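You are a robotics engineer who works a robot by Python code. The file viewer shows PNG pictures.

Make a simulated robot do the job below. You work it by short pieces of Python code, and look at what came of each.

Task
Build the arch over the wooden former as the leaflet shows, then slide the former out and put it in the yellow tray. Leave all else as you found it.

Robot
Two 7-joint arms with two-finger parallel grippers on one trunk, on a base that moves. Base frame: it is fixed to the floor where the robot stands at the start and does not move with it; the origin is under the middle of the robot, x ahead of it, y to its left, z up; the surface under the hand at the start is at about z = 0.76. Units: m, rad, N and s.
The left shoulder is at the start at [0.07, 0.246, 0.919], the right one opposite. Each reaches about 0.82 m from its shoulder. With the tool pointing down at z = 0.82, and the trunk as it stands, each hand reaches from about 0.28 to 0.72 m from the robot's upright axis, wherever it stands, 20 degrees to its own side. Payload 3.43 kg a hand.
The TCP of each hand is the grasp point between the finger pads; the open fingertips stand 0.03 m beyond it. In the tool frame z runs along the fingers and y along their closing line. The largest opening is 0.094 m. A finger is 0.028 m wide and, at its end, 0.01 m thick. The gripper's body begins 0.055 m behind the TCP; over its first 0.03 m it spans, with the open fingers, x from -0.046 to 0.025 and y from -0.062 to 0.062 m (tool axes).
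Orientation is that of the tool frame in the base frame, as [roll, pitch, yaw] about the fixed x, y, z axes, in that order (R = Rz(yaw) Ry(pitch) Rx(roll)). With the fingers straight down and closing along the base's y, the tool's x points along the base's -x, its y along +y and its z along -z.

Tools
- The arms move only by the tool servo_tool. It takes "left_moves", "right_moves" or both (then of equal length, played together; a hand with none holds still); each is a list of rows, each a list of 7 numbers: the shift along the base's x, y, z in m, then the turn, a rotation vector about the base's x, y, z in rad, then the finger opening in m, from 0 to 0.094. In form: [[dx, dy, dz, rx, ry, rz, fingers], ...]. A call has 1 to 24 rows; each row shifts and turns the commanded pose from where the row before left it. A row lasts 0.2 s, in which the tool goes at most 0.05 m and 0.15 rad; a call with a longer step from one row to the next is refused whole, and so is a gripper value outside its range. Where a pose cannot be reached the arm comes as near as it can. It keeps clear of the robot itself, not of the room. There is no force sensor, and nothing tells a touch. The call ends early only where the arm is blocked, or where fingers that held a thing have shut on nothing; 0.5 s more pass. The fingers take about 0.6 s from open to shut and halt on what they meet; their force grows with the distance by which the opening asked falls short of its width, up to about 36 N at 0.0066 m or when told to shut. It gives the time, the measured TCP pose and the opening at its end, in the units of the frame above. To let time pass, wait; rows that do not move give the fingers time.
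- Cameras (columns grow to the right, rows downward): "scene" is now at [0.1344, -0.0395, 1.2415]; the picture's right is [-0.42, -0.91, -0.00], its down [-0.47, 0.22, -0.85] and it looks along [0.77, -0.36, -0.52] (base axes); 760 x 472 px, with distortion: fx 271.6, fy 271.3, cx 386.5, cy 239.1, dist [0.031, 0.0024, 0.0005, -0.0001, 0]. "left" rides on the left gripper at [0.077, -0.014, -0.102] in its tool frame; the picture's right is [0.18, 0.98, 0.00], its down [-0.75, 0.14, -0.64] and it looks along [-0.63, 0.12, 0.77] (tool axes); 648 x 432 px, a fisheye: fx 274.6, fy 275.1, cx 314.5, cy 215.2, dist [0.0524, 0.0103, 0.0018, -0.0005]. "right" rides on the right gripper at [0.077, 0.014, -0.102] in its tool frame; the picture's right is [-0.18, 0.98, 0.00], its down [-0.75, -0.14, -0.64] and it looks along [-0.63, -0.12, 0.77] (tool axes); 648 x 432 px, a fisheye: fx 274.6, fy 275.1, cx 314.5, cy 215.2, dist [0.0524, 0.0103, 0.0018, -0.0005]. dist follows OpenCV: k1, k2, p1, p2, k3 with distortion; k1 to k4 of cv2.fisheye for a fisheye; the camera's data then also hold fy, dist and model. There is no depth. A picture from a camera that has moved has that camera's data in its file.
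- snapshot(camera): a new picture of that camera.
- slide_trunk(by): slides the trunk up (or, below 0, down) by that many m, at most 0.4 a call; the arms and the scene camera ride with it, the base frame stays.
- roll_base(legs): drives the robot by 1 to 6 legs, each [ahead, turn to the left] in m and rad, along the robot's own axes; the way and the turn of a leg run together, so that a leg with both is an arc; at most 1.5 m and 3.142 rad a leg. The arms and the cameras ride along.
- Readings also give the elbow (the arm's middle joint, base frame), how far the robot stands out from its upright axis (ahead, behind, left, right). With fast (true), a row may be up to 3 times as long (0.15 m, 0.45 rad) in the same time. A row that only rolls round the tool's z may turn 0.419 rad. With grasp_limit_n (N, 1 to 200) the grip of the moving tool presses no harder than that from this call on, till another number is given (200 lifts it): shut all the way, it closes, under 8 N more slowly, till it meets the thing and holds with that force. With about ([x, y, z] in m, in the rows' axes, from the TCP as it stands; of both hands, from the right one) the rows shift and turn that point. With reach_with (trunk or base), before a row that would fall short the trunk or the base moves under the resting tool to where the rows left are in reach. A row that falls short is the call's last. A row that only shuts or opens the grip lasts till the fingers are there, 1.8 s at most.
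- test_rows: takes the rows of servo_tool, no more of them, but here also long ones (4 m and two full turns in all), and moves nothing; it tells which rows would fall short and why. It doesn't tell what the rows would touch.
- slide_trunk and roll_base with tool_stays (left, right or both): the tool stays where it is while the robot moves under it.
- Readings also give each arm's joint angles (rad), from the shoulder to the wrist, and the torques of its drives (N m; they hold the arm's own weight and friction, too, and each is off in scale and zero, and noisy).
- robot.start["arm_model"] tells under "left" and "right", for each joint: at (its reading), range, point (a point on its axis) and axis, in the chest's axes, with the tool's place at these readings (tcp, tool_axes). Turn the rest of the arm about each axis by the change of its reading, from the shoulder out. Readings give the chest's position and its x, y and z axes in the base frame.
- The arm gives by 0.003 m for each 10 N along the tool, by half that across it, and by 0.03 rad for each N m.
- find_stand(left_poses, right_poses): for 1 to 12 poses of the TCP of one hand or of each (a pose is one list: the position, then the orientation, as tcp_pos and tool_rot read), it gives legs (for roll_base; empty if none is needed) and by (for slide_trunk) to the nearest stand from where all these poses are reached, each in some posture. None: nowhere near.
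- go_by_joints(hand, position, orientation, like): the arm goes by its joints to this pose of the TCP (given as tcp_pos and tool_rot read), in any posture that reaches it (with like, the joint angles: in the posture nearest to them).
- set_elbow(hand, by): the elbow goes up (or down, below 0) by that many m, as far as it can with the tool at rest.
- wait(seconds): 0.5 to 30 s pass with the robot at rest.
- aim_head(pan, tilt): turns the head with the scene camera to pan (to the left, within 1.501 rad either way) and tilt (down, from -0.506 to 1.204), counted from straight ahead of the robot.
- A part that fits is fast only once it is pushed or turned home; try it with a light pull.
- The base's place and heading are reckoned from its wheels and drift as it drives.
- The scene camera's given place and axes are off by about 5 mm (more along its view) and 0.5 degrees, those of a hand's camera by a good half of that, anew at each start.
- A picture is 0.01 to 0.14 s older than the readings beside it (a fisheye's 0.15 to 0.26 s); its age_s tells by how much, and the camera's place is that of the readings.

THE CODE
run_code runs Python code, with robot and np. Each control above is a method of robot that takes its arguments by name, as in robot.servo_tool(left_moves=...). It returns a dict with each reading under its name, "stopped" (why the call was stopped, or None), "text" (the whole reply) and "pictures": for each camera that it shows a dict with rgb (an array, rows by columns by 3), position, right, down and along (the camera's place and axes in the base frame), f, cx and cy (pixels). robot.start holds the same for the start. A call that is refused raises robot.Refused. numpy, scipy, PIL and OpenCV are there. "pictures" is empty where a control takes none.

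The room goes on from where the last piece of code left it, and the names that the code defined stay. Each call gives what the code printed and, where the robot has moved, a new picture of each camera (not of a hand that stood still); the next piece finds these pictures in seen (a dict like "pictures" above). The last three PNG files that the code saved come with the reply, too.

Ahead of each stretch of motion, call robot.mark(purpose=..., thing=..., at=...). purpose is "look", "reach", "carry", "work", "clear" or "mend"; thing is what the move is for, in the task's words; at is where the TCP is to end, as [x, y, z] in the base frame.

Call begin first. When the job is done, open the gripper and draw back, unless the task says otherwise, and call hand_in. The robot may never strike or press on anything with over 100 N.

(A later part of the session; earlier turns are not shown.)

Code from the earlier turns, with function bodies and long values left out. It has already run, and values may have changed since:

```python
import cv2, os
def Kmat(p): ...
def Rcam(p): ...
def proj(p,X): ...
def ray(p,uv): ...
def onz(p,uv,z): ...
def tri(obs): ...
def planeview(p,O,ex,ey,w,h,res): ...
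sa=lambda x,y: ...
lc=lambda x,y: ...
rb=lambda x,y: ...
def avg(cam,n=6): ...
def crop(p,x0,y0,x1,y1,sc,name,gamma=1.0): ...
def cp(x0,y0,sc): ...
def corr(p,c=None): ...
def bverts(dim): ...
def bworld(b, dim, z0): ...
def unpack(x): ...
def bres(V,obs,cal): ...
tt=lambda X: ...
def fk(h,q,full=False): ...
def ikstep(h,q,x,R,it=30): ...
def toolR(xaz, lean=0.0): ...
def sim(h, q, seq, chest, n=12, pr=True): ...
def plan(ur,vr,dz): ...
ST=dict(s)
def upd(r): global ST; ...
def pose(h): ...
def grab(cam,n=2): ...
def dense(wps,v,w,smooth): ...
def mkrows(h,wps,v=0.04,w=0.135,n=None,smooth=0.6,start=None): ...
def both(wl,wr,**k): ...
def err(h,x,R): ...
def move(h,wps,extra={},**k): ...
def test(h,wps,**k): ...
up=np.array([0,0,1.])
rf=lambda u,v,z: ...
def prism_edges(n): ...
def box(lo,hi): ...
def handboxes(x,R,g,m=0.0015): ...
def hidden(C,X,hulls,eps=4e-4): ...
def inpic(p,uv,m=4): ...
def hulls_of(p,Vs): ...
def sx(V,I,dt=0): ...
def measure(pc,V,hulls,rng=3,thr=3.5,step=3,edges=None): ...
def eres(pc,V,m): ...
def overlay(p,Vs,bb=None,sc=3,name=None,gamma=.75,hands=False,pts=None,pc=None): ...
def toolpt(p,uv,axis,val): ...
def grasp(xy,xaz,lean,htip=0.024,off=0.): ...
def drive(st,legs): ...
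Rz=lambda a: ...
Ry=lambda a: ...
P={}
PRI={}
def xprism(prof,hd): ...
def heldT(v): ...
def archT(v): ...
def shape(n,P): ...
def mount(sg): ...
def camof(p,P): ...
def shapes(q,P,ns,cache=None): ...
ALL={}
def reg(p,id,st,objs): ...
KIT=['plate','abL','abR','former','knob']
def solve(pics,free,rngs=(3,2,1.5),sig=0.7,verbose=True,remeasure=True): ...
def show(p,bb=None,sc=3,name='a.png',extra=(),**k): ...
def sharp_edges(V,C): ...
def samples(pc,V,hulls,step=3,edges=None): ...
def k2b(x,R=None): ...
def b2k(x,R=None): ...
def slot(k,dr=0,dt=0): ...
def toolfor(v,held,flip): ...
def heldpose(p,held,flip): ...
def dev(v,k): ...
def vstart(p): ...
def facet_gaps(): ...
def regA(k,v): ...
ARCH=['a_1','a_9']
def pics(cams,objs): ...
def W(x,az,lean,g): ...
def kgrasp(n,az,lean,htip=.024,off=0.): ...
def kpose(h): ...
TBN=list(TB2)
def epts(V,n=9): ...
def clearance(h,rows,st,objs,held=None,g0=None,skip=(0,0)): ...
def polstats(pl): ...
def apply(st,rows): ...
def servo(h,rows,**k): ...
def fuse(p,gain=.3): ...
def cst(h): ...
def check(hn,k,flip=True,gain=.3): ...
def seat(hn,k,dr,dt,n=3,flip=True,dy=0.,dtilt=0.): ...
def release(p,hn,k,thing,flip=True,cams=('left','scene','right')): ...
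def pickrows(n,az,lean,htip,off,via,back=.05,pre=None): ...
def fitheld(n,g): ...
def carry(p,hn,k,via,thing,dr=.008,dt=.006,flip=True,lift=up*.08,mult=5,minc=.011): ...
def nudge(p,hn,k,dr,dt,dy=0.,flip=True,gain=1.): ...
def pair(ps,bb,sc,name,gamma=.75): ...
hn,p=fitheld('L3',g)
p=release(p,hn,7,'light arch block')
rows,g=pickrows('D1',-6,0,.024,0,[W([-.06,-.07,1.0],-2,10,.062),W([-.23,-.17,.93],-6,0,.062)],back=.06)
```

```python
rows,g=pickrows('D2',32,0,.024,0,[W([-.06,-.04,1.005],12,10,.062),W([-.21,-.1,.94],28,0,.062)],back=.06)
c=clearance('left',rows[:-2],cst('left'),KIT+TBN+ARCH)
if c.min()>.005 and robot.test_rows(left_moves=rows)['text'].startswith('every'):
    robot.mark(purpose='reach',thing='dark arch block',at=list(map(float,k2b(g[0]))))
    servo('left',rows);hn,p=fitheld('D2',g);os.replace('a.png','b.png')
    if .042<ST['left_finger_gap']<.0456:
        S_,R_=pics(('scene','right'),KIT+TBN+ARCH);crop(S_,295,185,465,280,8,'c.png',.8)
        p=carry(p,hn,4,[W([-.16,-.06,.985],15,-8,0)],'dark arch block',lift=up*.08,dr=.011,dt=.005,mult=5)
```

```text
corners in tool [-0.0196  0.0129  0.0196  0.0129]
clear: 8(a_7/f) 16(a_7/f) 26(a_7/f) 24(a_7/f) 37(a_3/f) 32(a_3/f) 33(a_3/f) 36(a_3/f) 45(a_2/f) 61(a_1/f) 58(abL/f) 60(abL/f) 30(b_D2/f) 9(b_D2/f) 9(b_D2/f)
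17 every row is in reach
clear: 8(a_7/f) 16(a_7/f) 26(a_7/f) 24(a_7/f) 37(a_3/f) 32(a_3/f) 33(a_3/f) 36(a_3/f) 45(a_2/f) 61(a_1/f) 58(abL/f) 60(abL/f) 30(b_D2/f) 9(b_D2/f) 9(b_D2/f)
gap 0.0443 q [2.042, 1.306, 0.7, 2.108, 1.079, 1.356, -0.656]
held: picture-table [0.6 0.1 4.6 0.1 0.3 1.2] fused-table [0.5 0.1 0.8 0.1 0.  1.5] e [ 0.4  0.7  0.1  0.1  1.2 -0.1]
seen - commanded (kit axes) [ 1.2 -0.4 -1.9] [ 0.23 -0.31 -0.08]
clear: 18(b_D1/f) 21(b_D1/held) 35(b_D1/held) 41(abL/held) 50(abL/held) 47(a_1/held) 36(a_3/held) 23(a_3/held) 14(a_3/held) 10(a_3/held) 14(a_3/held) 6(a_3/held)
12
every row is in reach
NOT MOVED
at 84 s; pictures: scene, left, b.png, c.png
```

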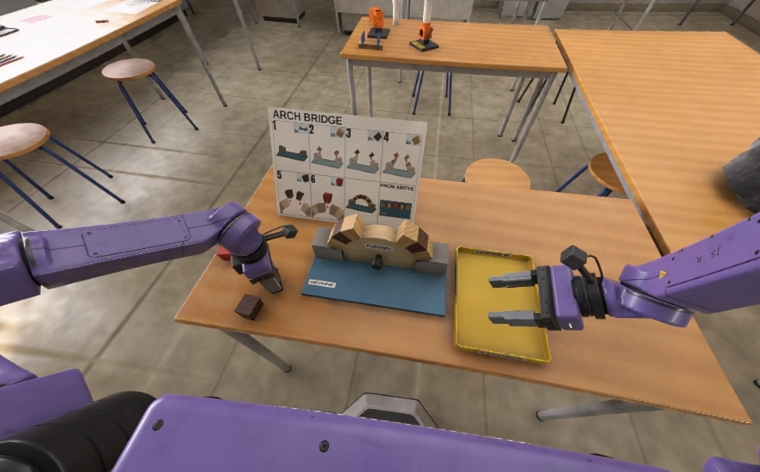

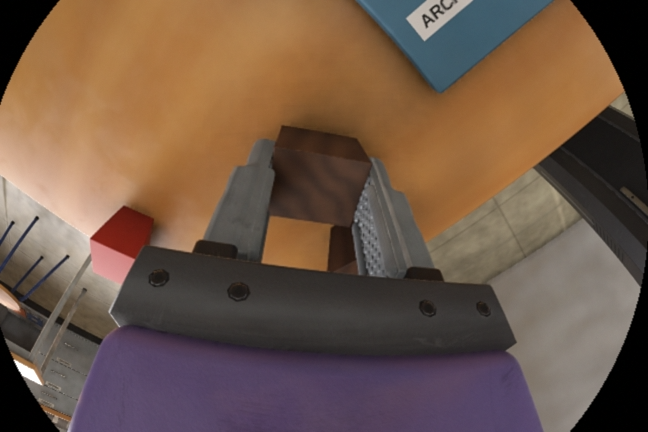

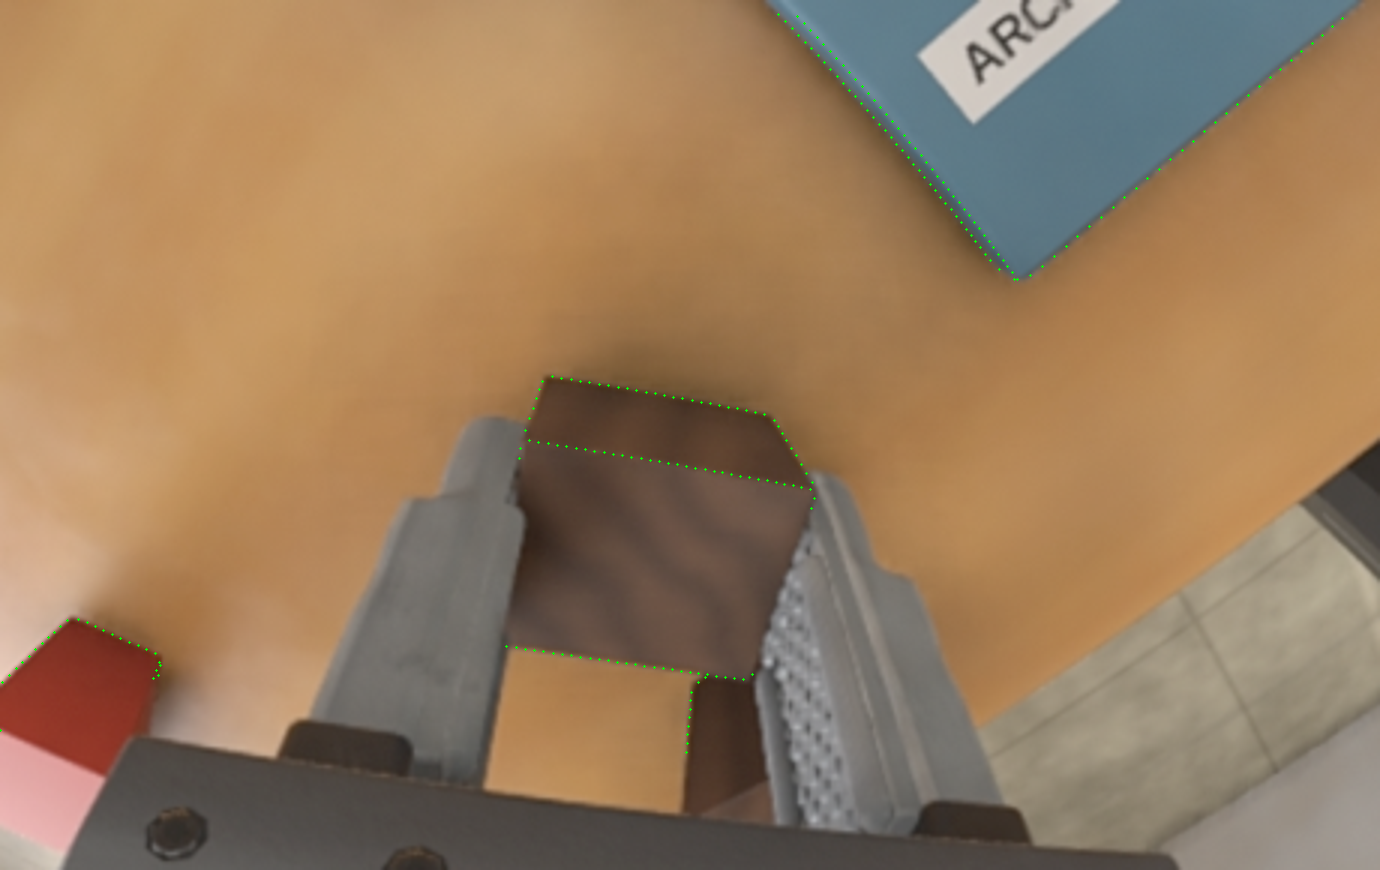

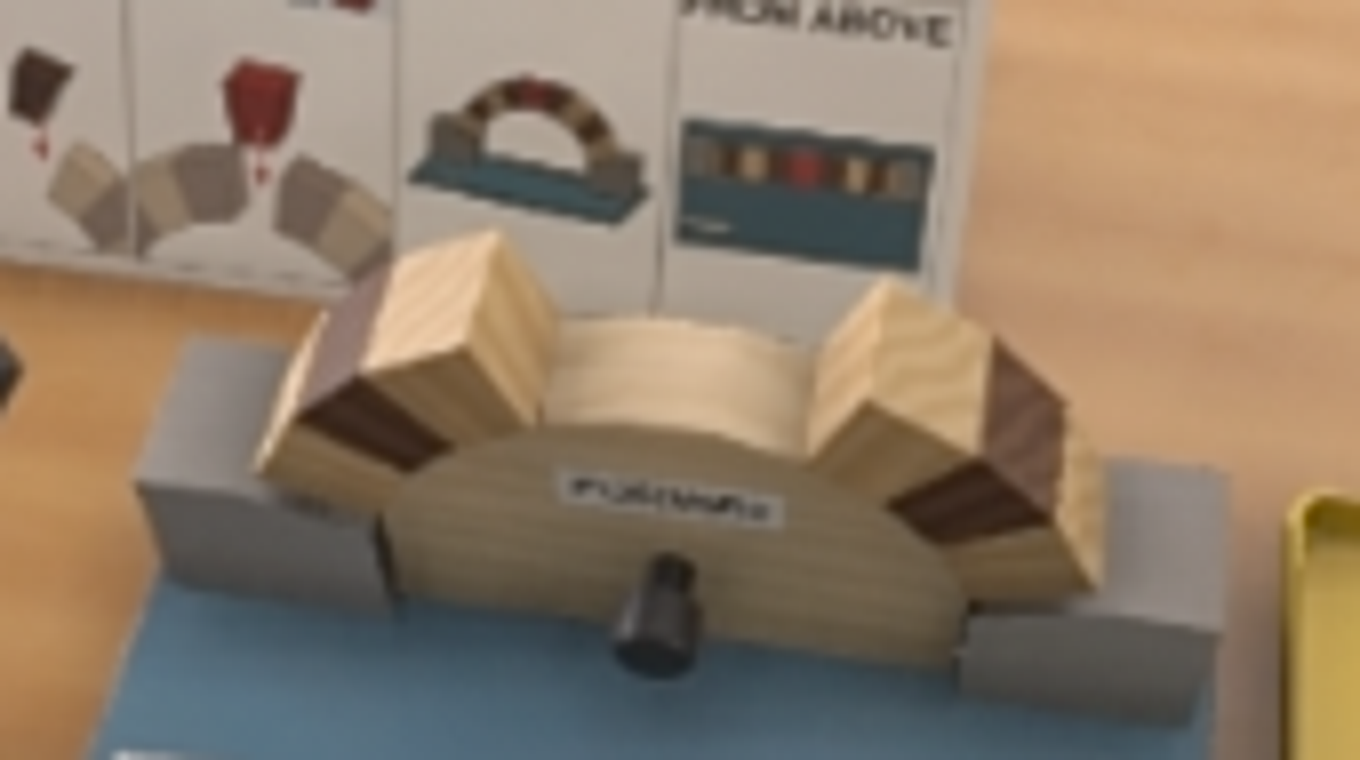

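```python
p=carry(p,hn,4,[W([-.15,-.06,1.0],15,-8,0),W([-.06,-.01,1.02],4,-14,0)],'dark arch block',lift=up*.08,dr=.011,dt=.005,mult=4)
def survey(ps,ks=None,former=True,sig=.002,rngs=(3,2,1.5)):
    ks=ks or sorted(int(a[2:]) for a in ARCH)
    for k in ks:PRI['a_%d'%k]=(P['a_%d'%k].copy(),np.r_[[sig]*3,[sig*8]*3])
    PRI['fpose']=(P['fpose'].copy(),np.array([.003,.003,.01]))
    sd=solve(ps,['a_%d'%k for k in ks]+(['fpose'] if former else []),rngs=rngs,verbose=False)
    if former:print('former',P['fpose']*1e3,np.round(sd['fpose']*1e3,2))
    for k in ks:print(dev(P['a_%d'%k],k),np.round(sd['a_%d'%k][:3]*1e3,1))
survey([S_,R_,p],sig=.001);print(dev(heldpose(p,hn,True),4))
show(R_,(330,0,520,160),7,'b.png');
```

```text
clear: 18(b_D1/f) 21(b_D1/held) 37(b_D1/held) 43(abL/held) 55(abL/held) 50(a_1/held) 46(a_3/held) 37(a_2/held) 29(a_3/held) 19(a_3/held) 14(a_3/held) 6(a_3/held)
12
every row is in reach
gap 0.0443 q [1.941, 0.703, 1.157, 1.737, 1.634, 1.347, -1.101]
held change (not used) [-0.2  0.2  4.5  0.   0.7 -1.2] e [ 0.8 -1.5  0.9 -0.   1.2 -0.7]
slot 4: tang +6.47  y -0.50  rad +11.84 mm; tilt -0.08 rx +0.18 rz +0.07 deg
torques [14.16, -0.27, 11.07, -1.16, 0.06, -0.29, -0.24]
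seen - commanded (kit axes) [ 1.1 -0.7  1.2] [ 0.18 -0.08  0.07]
former [-0.3795  0.0715  1.6146] [0.36 0.17 3.45]
slot 1: tang +0.75  y +0.31  rad +0.11 mm; tilt +0.49 rx -0.06 rz +0.35 deg [0.6 0.7 0.9]
slot 2: tang +0.55  y +0.31  rad -0.76 mm; tilt -0.65 rx +0.04 rz +0.21 deg [0.5 0.4 0.8]
slot 3: tang +0.69  y -0.25  rad -0.21 mm; tilt -0.83 rx -0.05 rz +0.02 deg [0.4 0.3 0.5]
slot 7: tang -0.10  y -0.66  rad -0.28 mm; tilt -0.43 rx -0.32 rz +0.29 deg [0.3 0.2 0.3]
slot 8: tang -0.77  y +0.01  rad -0.40 mm; tilt +0.20 rx -0.17 rz +0.09 deg [0.4 0.4 0.5]
slot 9: tang -1.05  y -0.14  rad -0.39 mm; tilt +0.37 rx -0.08 rz -0.25 deg [0.4 0.4 0.5]
slot 4: tang +6.06  y -0.47  rad +11.29 mm; tilt -0.15 rx +0.12 rz +0.07 deg
at 87 s; pictures: scene, left, a.png, b.png
```

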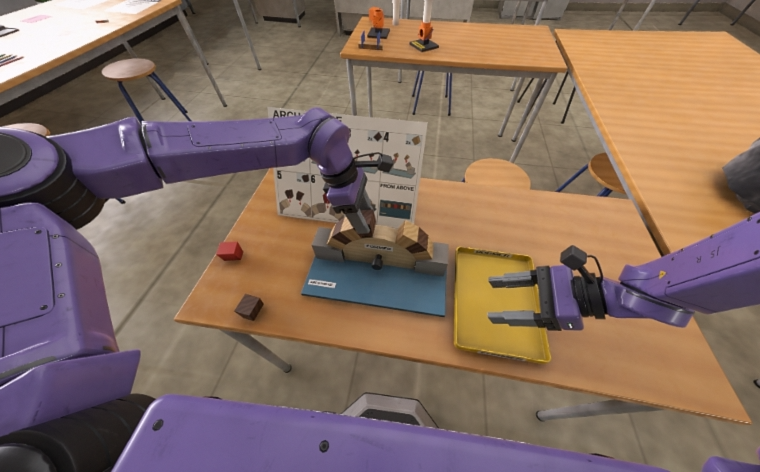

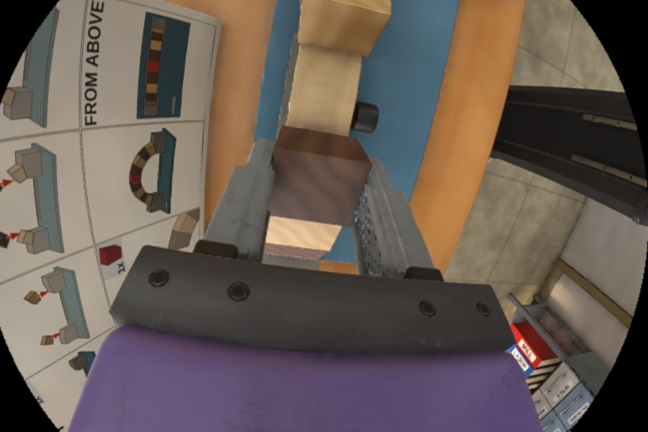

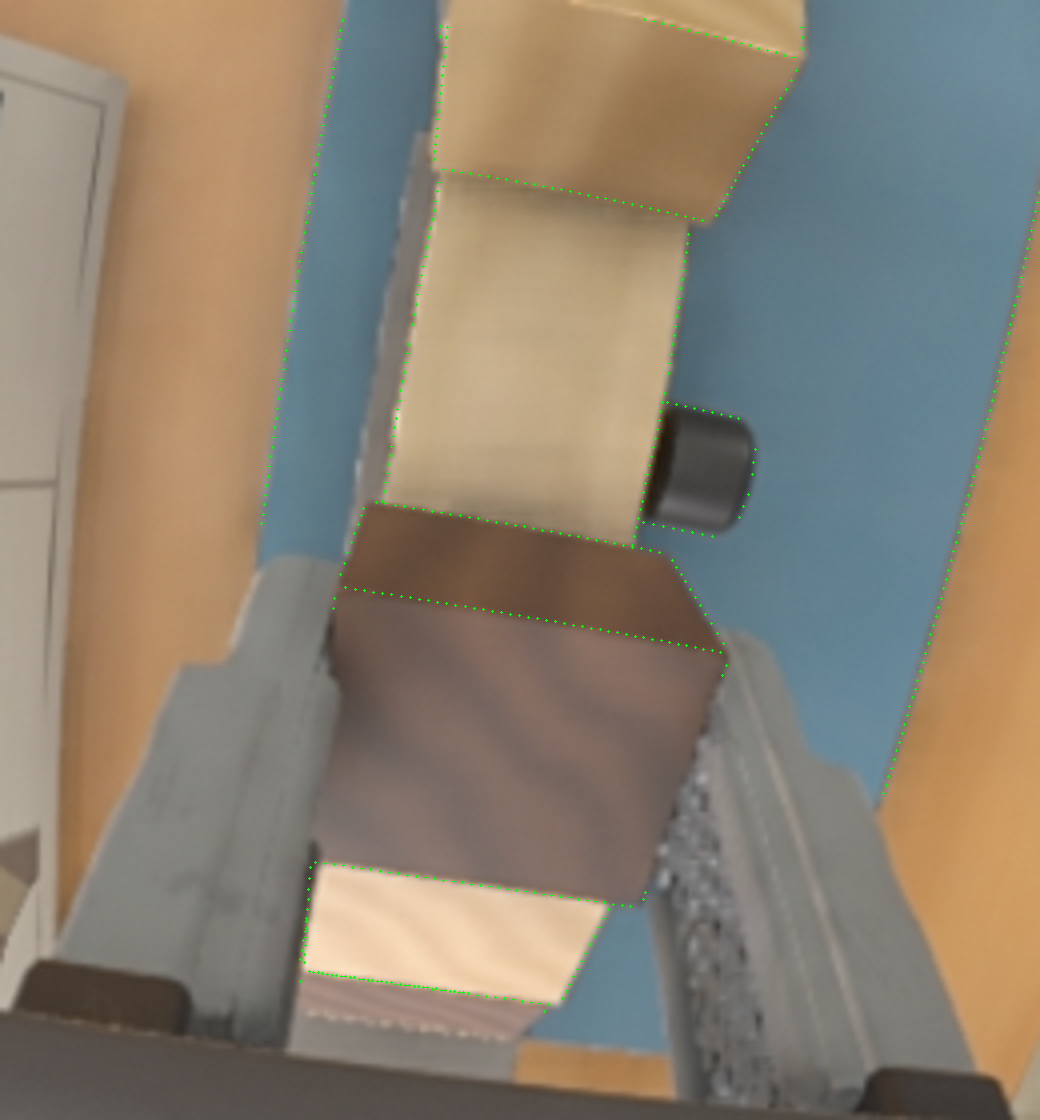

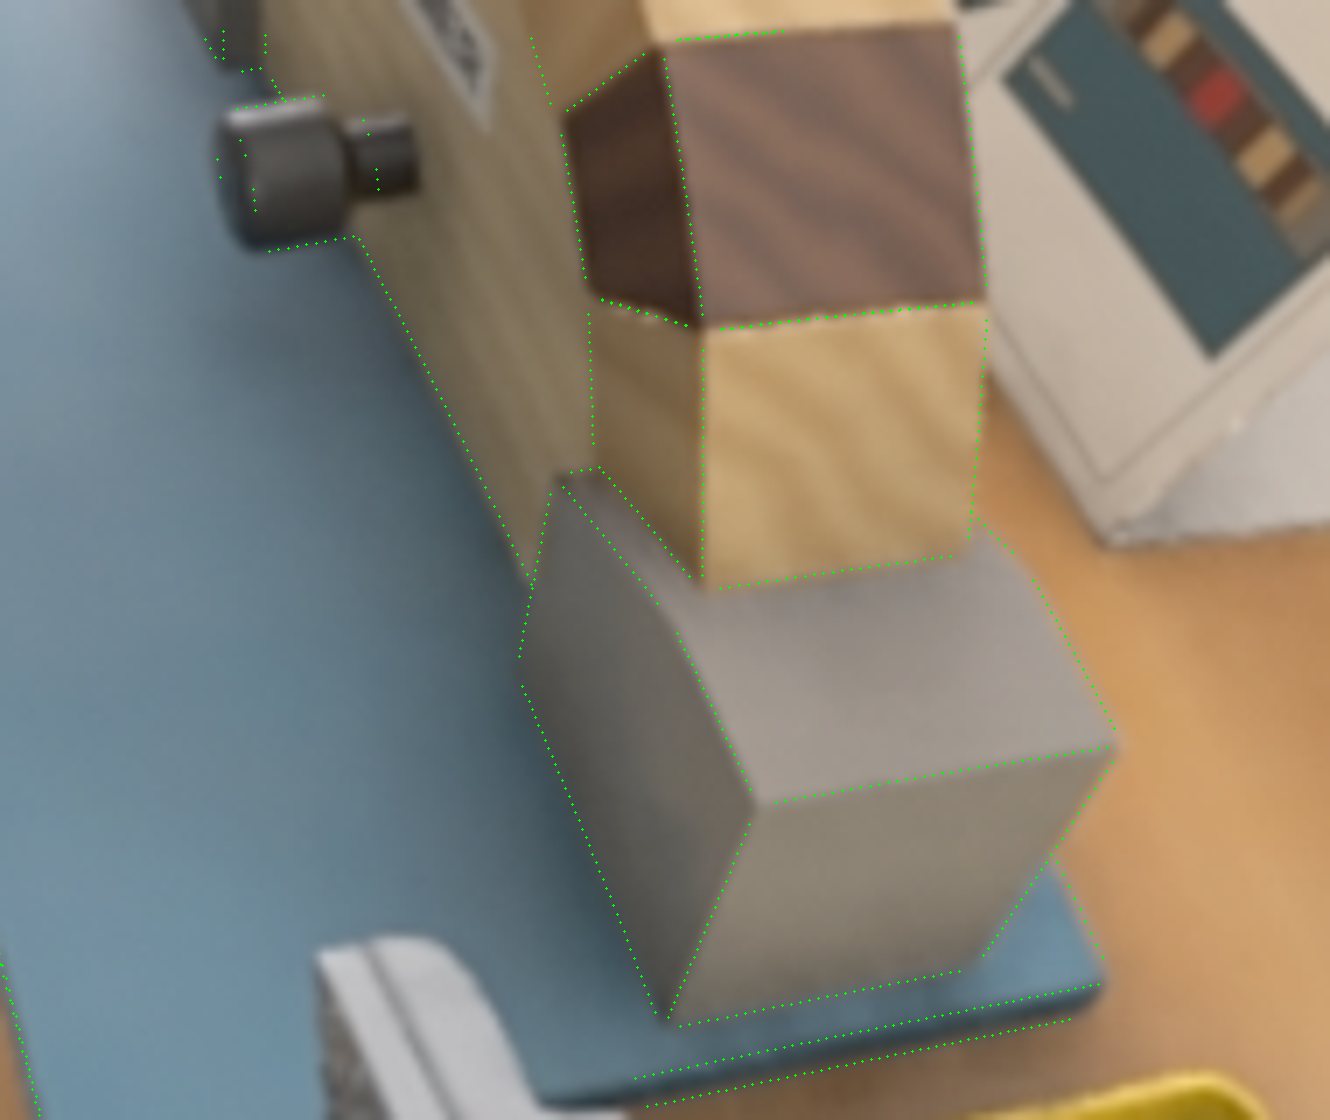

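```python
fuse(p,.3)
p=seat(hn,4,0.0003,0.0003,n=3)
```

```text
seen - commanded (kit axes) [ 0.5 -0.4  0.2] [ 0.06 -0.13  0.05]
held change (not used) [-0.1 -0.1  3.4 -0.   0.3 -0.8] e [ 1.4 -0.8 -1.5 -0.5  0.5 -1.3]
slot 4: tang +0.67  y -0.55  rad +0.55 mm; tilt -0.19 rx +0.20 rz +0.18 deg
torques [13.33, 0.41, 9.6, -1.93, -0.59, 0.07, -0.33]
seen - commanded (kit axes) [ 0.1 -0.8  0.3] [ 0.21 -0.19  0.18]
at 88 s; pictures: scene, left, a.png
```

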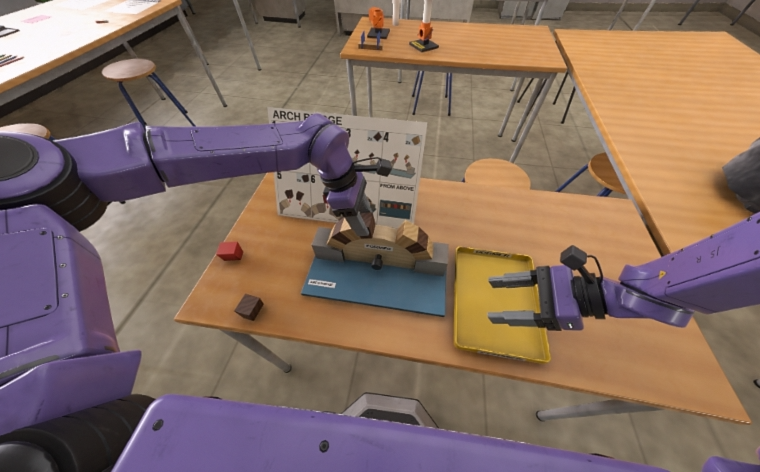

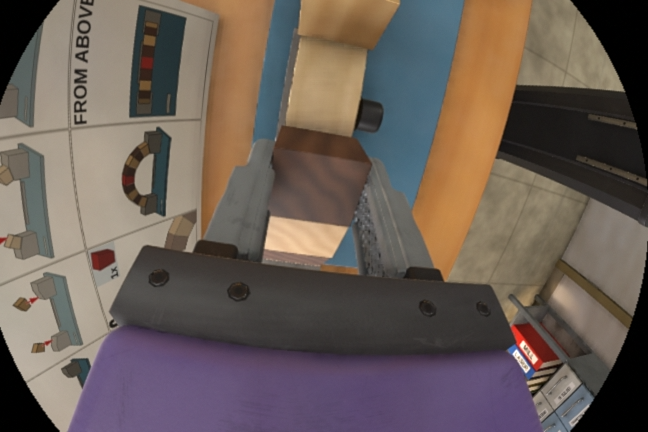

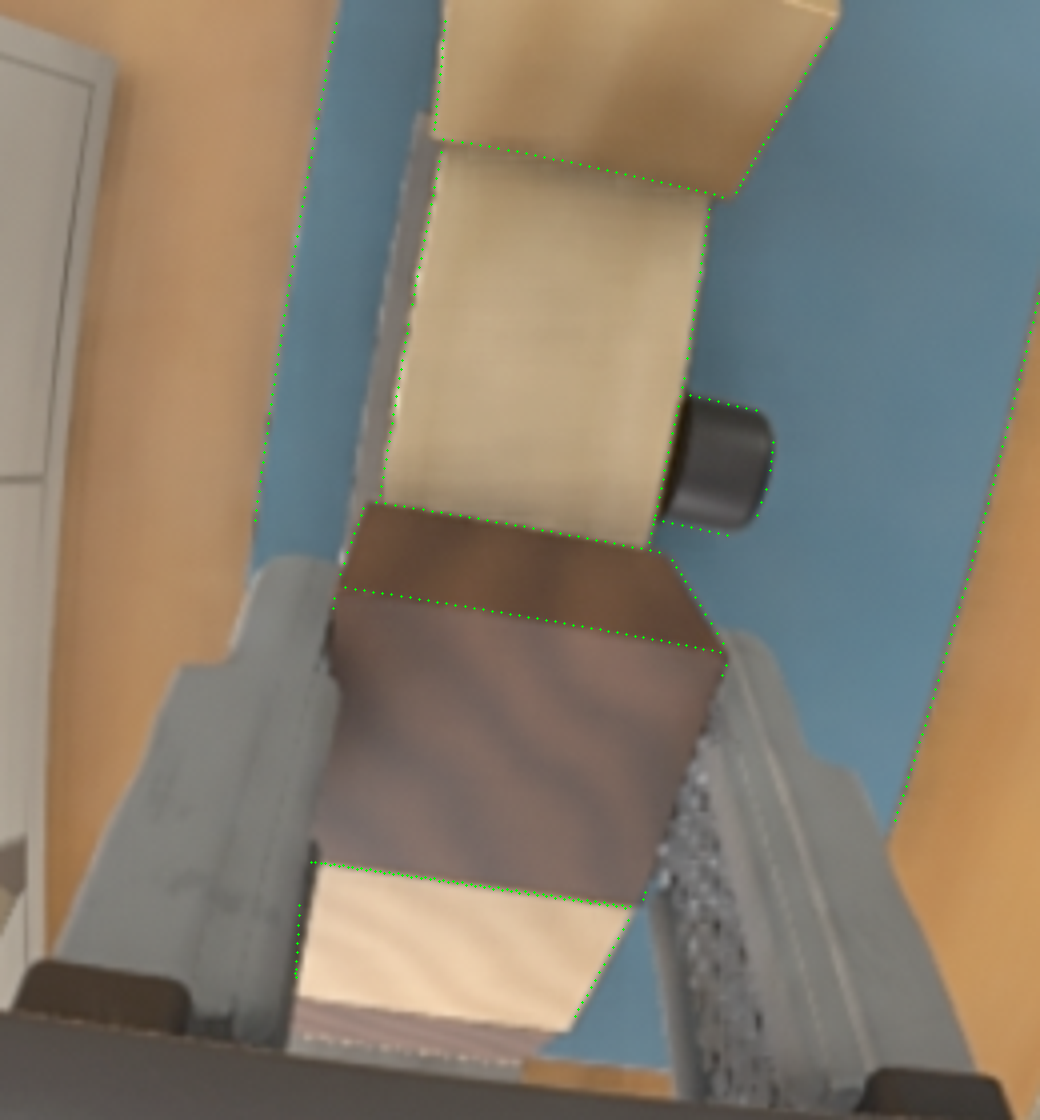

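```python
p=release(p,hn,4,'dark arch block')
rows,g=pickrows('D1',-6,0,.024,0,[W([-.14,-.09,.99],-3,-8,.062),W([-.25,-.175,.92],-6,0,.062)],back=.05)
```

```text
torques [14.92, -0.48, 11.09, -0.97, 0.17, -0.14, -0.29] 0.0619
slot 4: tang +1.06  y -0.27  rad +1.15 mm; tilt -0.39 rx +0.00 rz +0.23 deg
seen - commanded (kit axes) [-1.1 -0.2 -1.3] [ 0.   -0.18  0.19]
corners in tool [-0.0196  0.0129  0.0196  0.0129]
clear: 8(a_3/f) 12(a_3/f) 29(a_3/f) 38(a_2/f) 43(a_4/f) 48(a_2/f) 58(a_2/f) 74(a_3/f) 85(abL/f) 61(b_D1/f) 28(b_D1/f) 9(b_D1/f) 9(b_D1/f)
15 every row is in reach
at 89 s; pictures: scene, left, a.png, b.png
```

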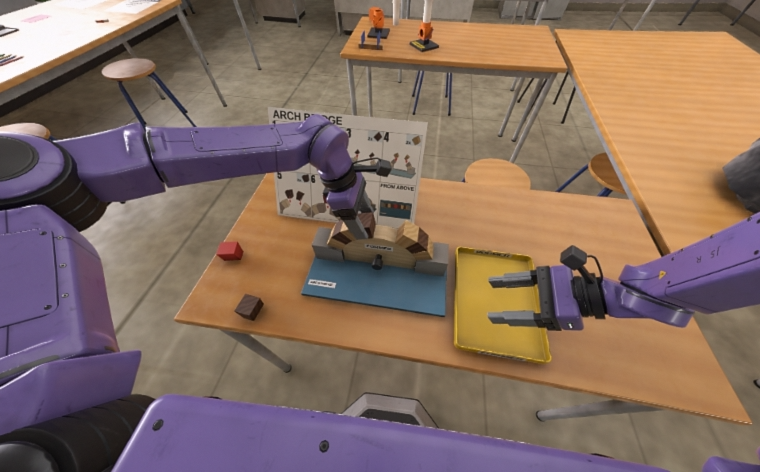

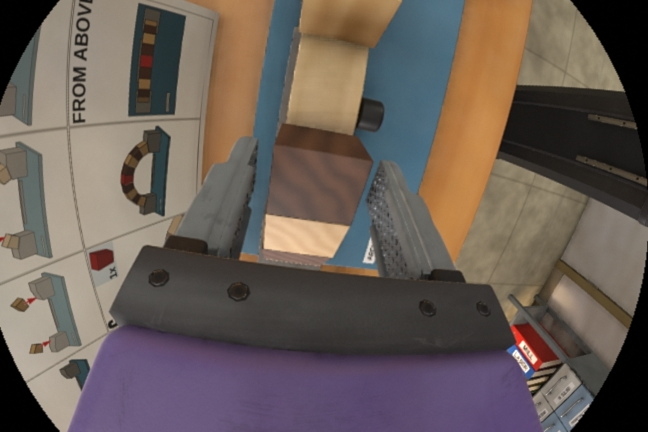

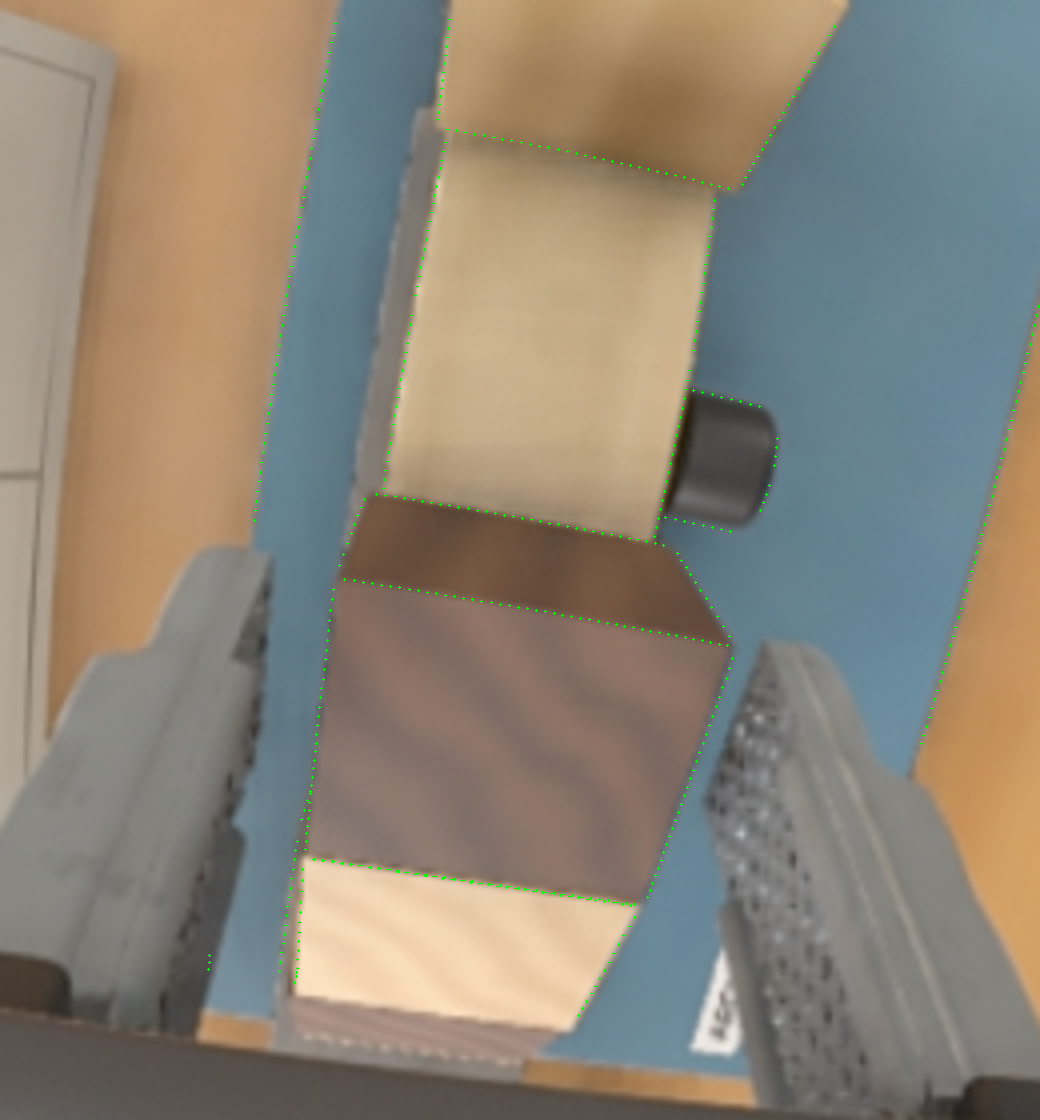

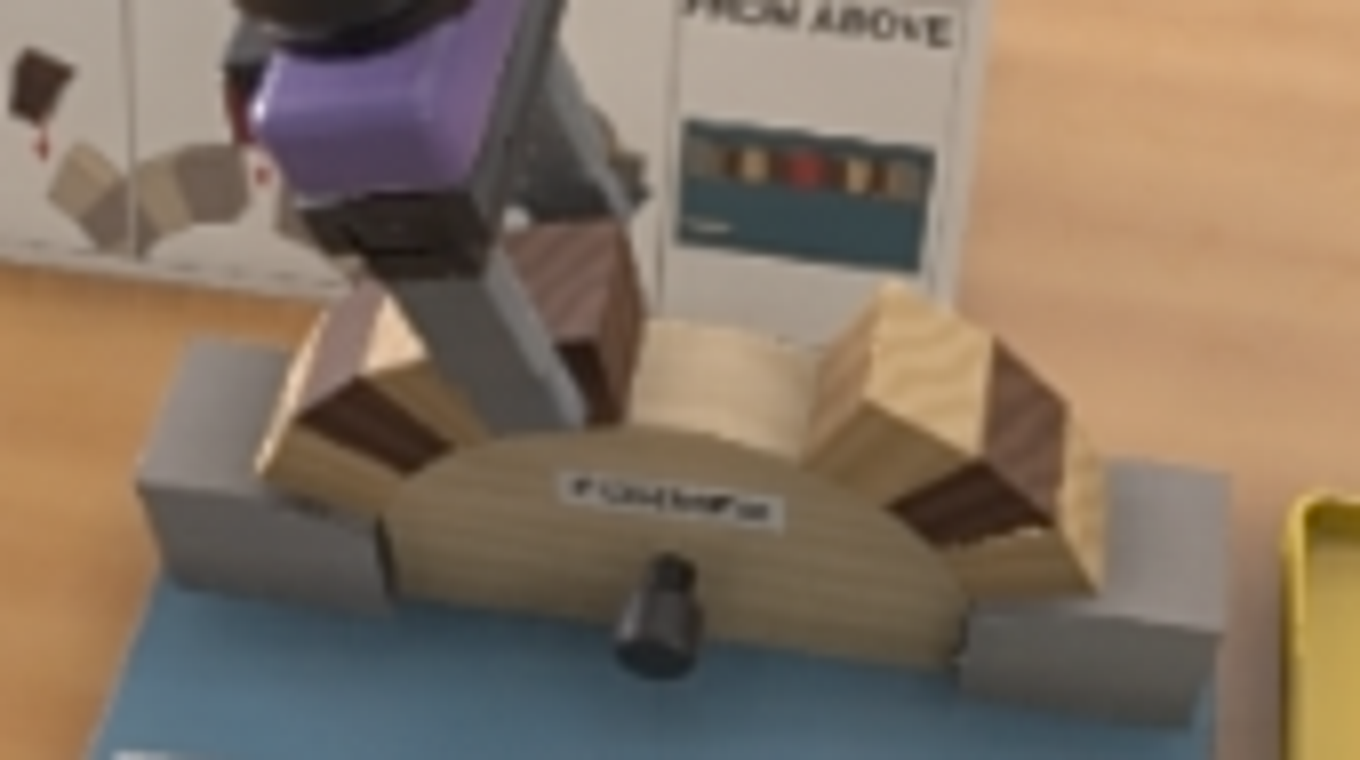

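```python
robot.mark(purpose='reach',thing='dark arch block',at=list(map(float,k2b(g[0]))))
servo('left',rows);hn,p=fitheld('D1',g);os.replace('a.png','b.png')
if .042<ST['left_finger_gap']<.0456:
    S_,R_=pics(('scene','right'),KIT+TBN+ARCH);crop(S_,295,185,465,280,8,'c.png',.8)
    p=carry(p,hn,6,[W([-.12,-.11,1.0],-3,6,0),W([0,-.02,1.025],0,14,0)],'dark arch block',lift=up*.07,dr=.011,dt=.005,mult=4)
```

```text
gap 0.0441 q [2.243, 1.768, 0.546, 2.321, 0.728, 1.677, -1.592]
held: picture-table [ 0.   0.4  7.9  0.1  1.2 -0.2] fused-table [0.1 0.3 6.3 0.1 1.1 0. ] e [-0. -0. -0. -0. -0. -0.]
seen - commanded (kit axes) [-0.1  0.1  0.5] [-0.36 -0.2  -0.24]
clear: 76(b_K/body) 74(plate/f) 70(plate/held) 80(plate/held) 83(a_3/body) 78(a_3/f) 64(a_4/f) 49(a_3/f) 39(a_4/held) 24(a_4/held) 23(a_4/held) 20(a_4/held) 16(a_4/held) 15(a_7/held) 6(a_7/held)
15
every row is in reach
gap 0.0441 q [1.995, 0.117, 1.093, 1.422, 1.374, 1.817, -1.038]
held change (not used) [-0.2 -0.7 -8.7 -0.   0.   0.1] e [ 1.6 -0.7  0.  -1.5  2.1 -0.7]
slot 6: tang -4.13  y -1.04  rad +10.64 mm; tilt +0.18 rx -0.09 rz -0.01 deg
torques [14.99, 4.3, 9.08, -2.36, -0.37, 0.08, -0.29]
seen - commanded (kit axes) [ 0.9 -1.  -0.6] [-0.09  0.18 -0.01]
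at 97 s; pictures: scene, left, b.png, c.png, a.png
```

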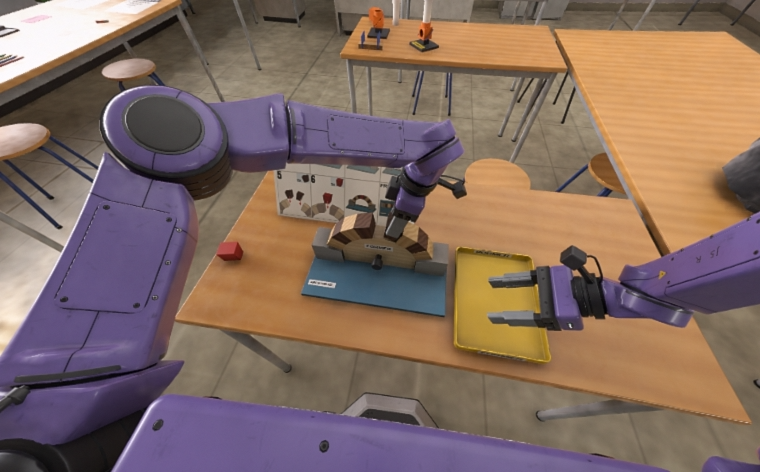

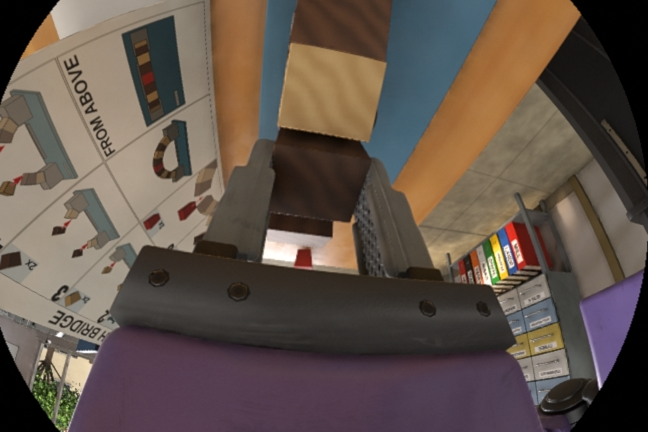

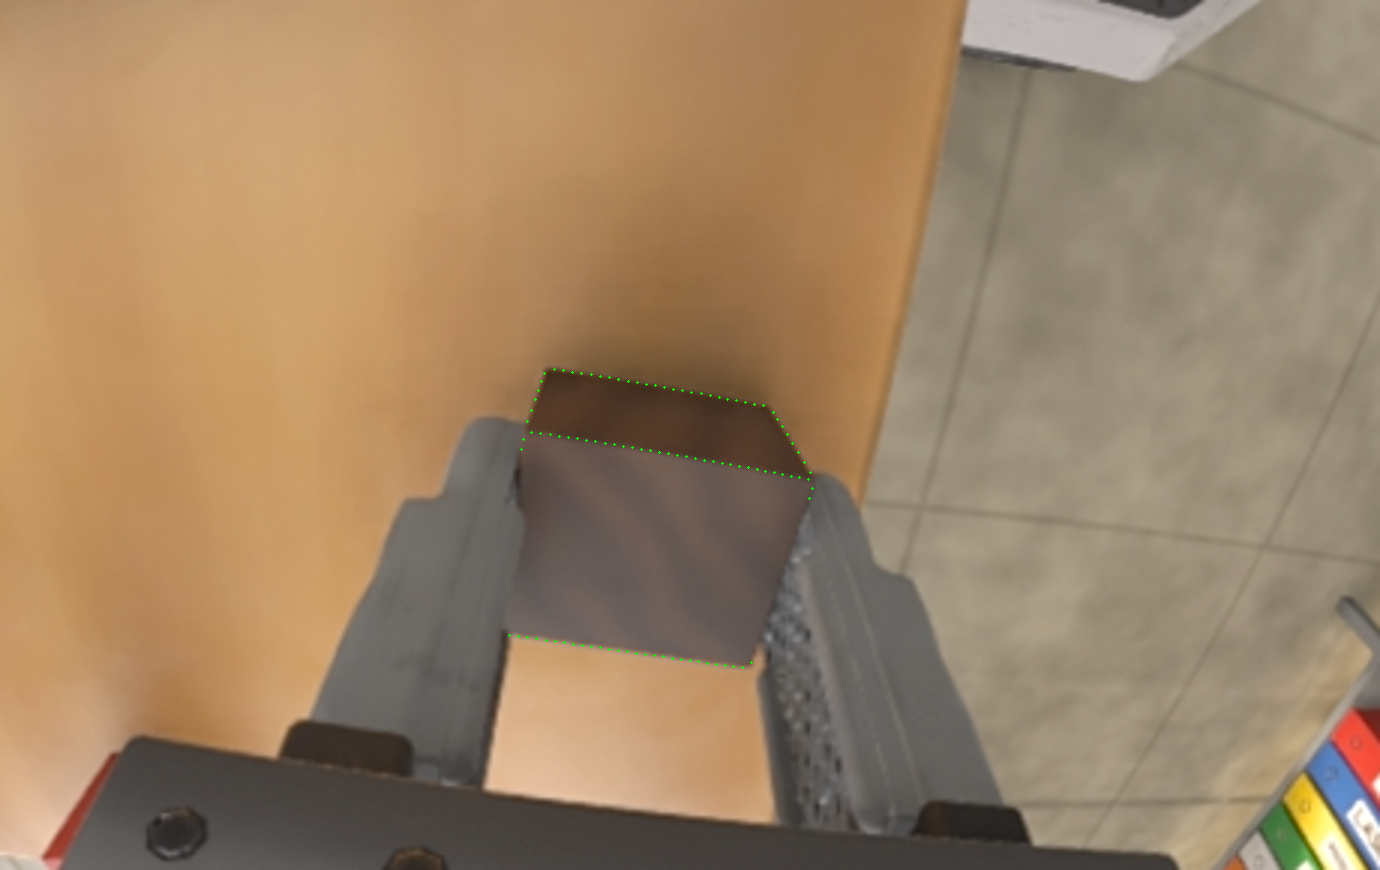

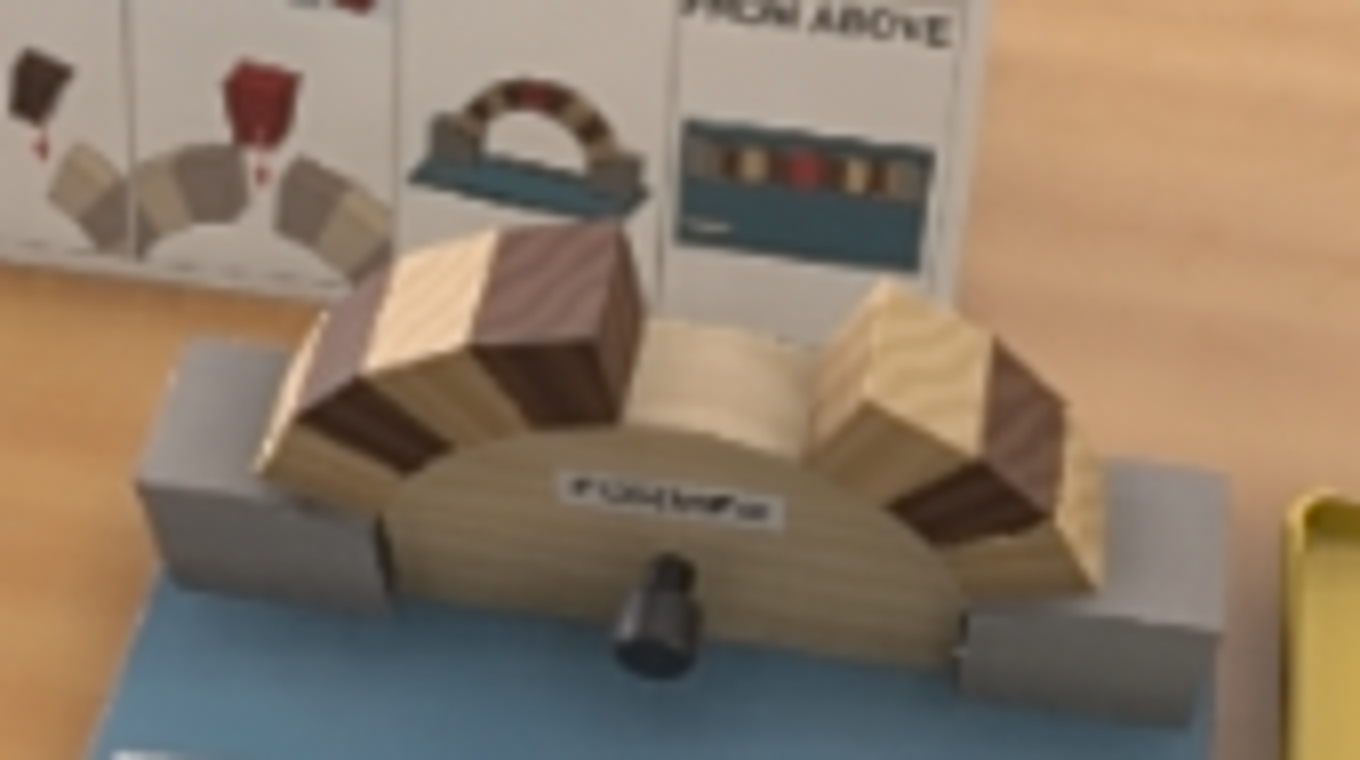

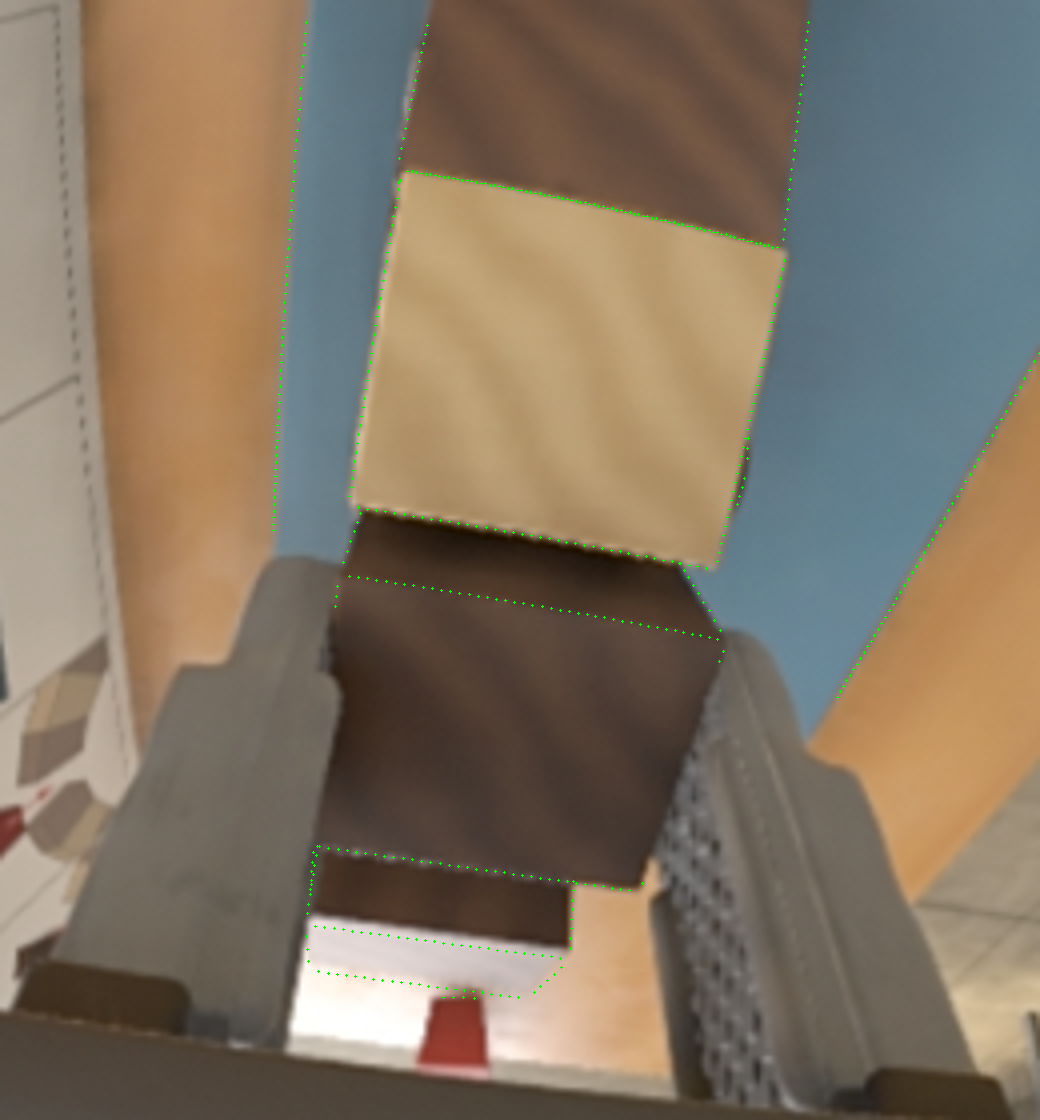

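```python
pr4=[q for q in ALL.values() if 'a_4' in q['objs'] and q['cam']=='left']
survey([pr4[0],S_,R_,p],ks=[3,4,7,8],former=False,sig=.001);print(dev(heldpose(p,hn,True),6))
fuse(p,.3)
p=seat(hn,6,0.0002,-0.0003,n=3,dy=-.0001)
```

```text
slot 3: tang +0.74  y -0.06  rad -0.46 mm; tilt -0.69 rx +0.02 rz +0.02 deg [0.4 0.2 0.5]
slot 4: tang +0.77  y -0.39  rad +0.30 mm; tilt -0.21 rx -0.12 rz +0.23 deg [0.2 0.2 0.2]
slot 7: tang -0.69  y -0.41  rad -0.03 mm; tilt -0.48 rx -0.12 rz +0.08 deg [0.2 0.1 0.3]
slot 8: tang -0.95  y +0.16  rad -0.73 mm; tilt -0.02 rx -0.08 rz +0.08 deg [0.3 0.2 0.3]
slot 6: tang -4.64  y -1.01  rad +10.83 mm; tilt +0.14 rx -0.06 rz +0.04 deg
seen - commanded (kit axes) [ 0.1 -0.6 -0.1] [-0.04  0.08  0.04]
held change (not used) [ 0.2 -0.5 -9.2 -0.  -0.5  0.3] e [-0.4  0.2  0.8  0.3  1.9  0.1]
slot 6: tang -1.29  y -0.39  rad +0.11 mm; tilt +0.12 rx -0.02 rz +0.07 deg
torques [15.19, 2.86, 9.18, -2.89, -0.24, 0.1, -0.31]
seen - commanded (kit axes) [-0.9 -0.3  0.2] [-0.02  0.12  0.07]
at 98 s; pictures: scene, left, a.png
```

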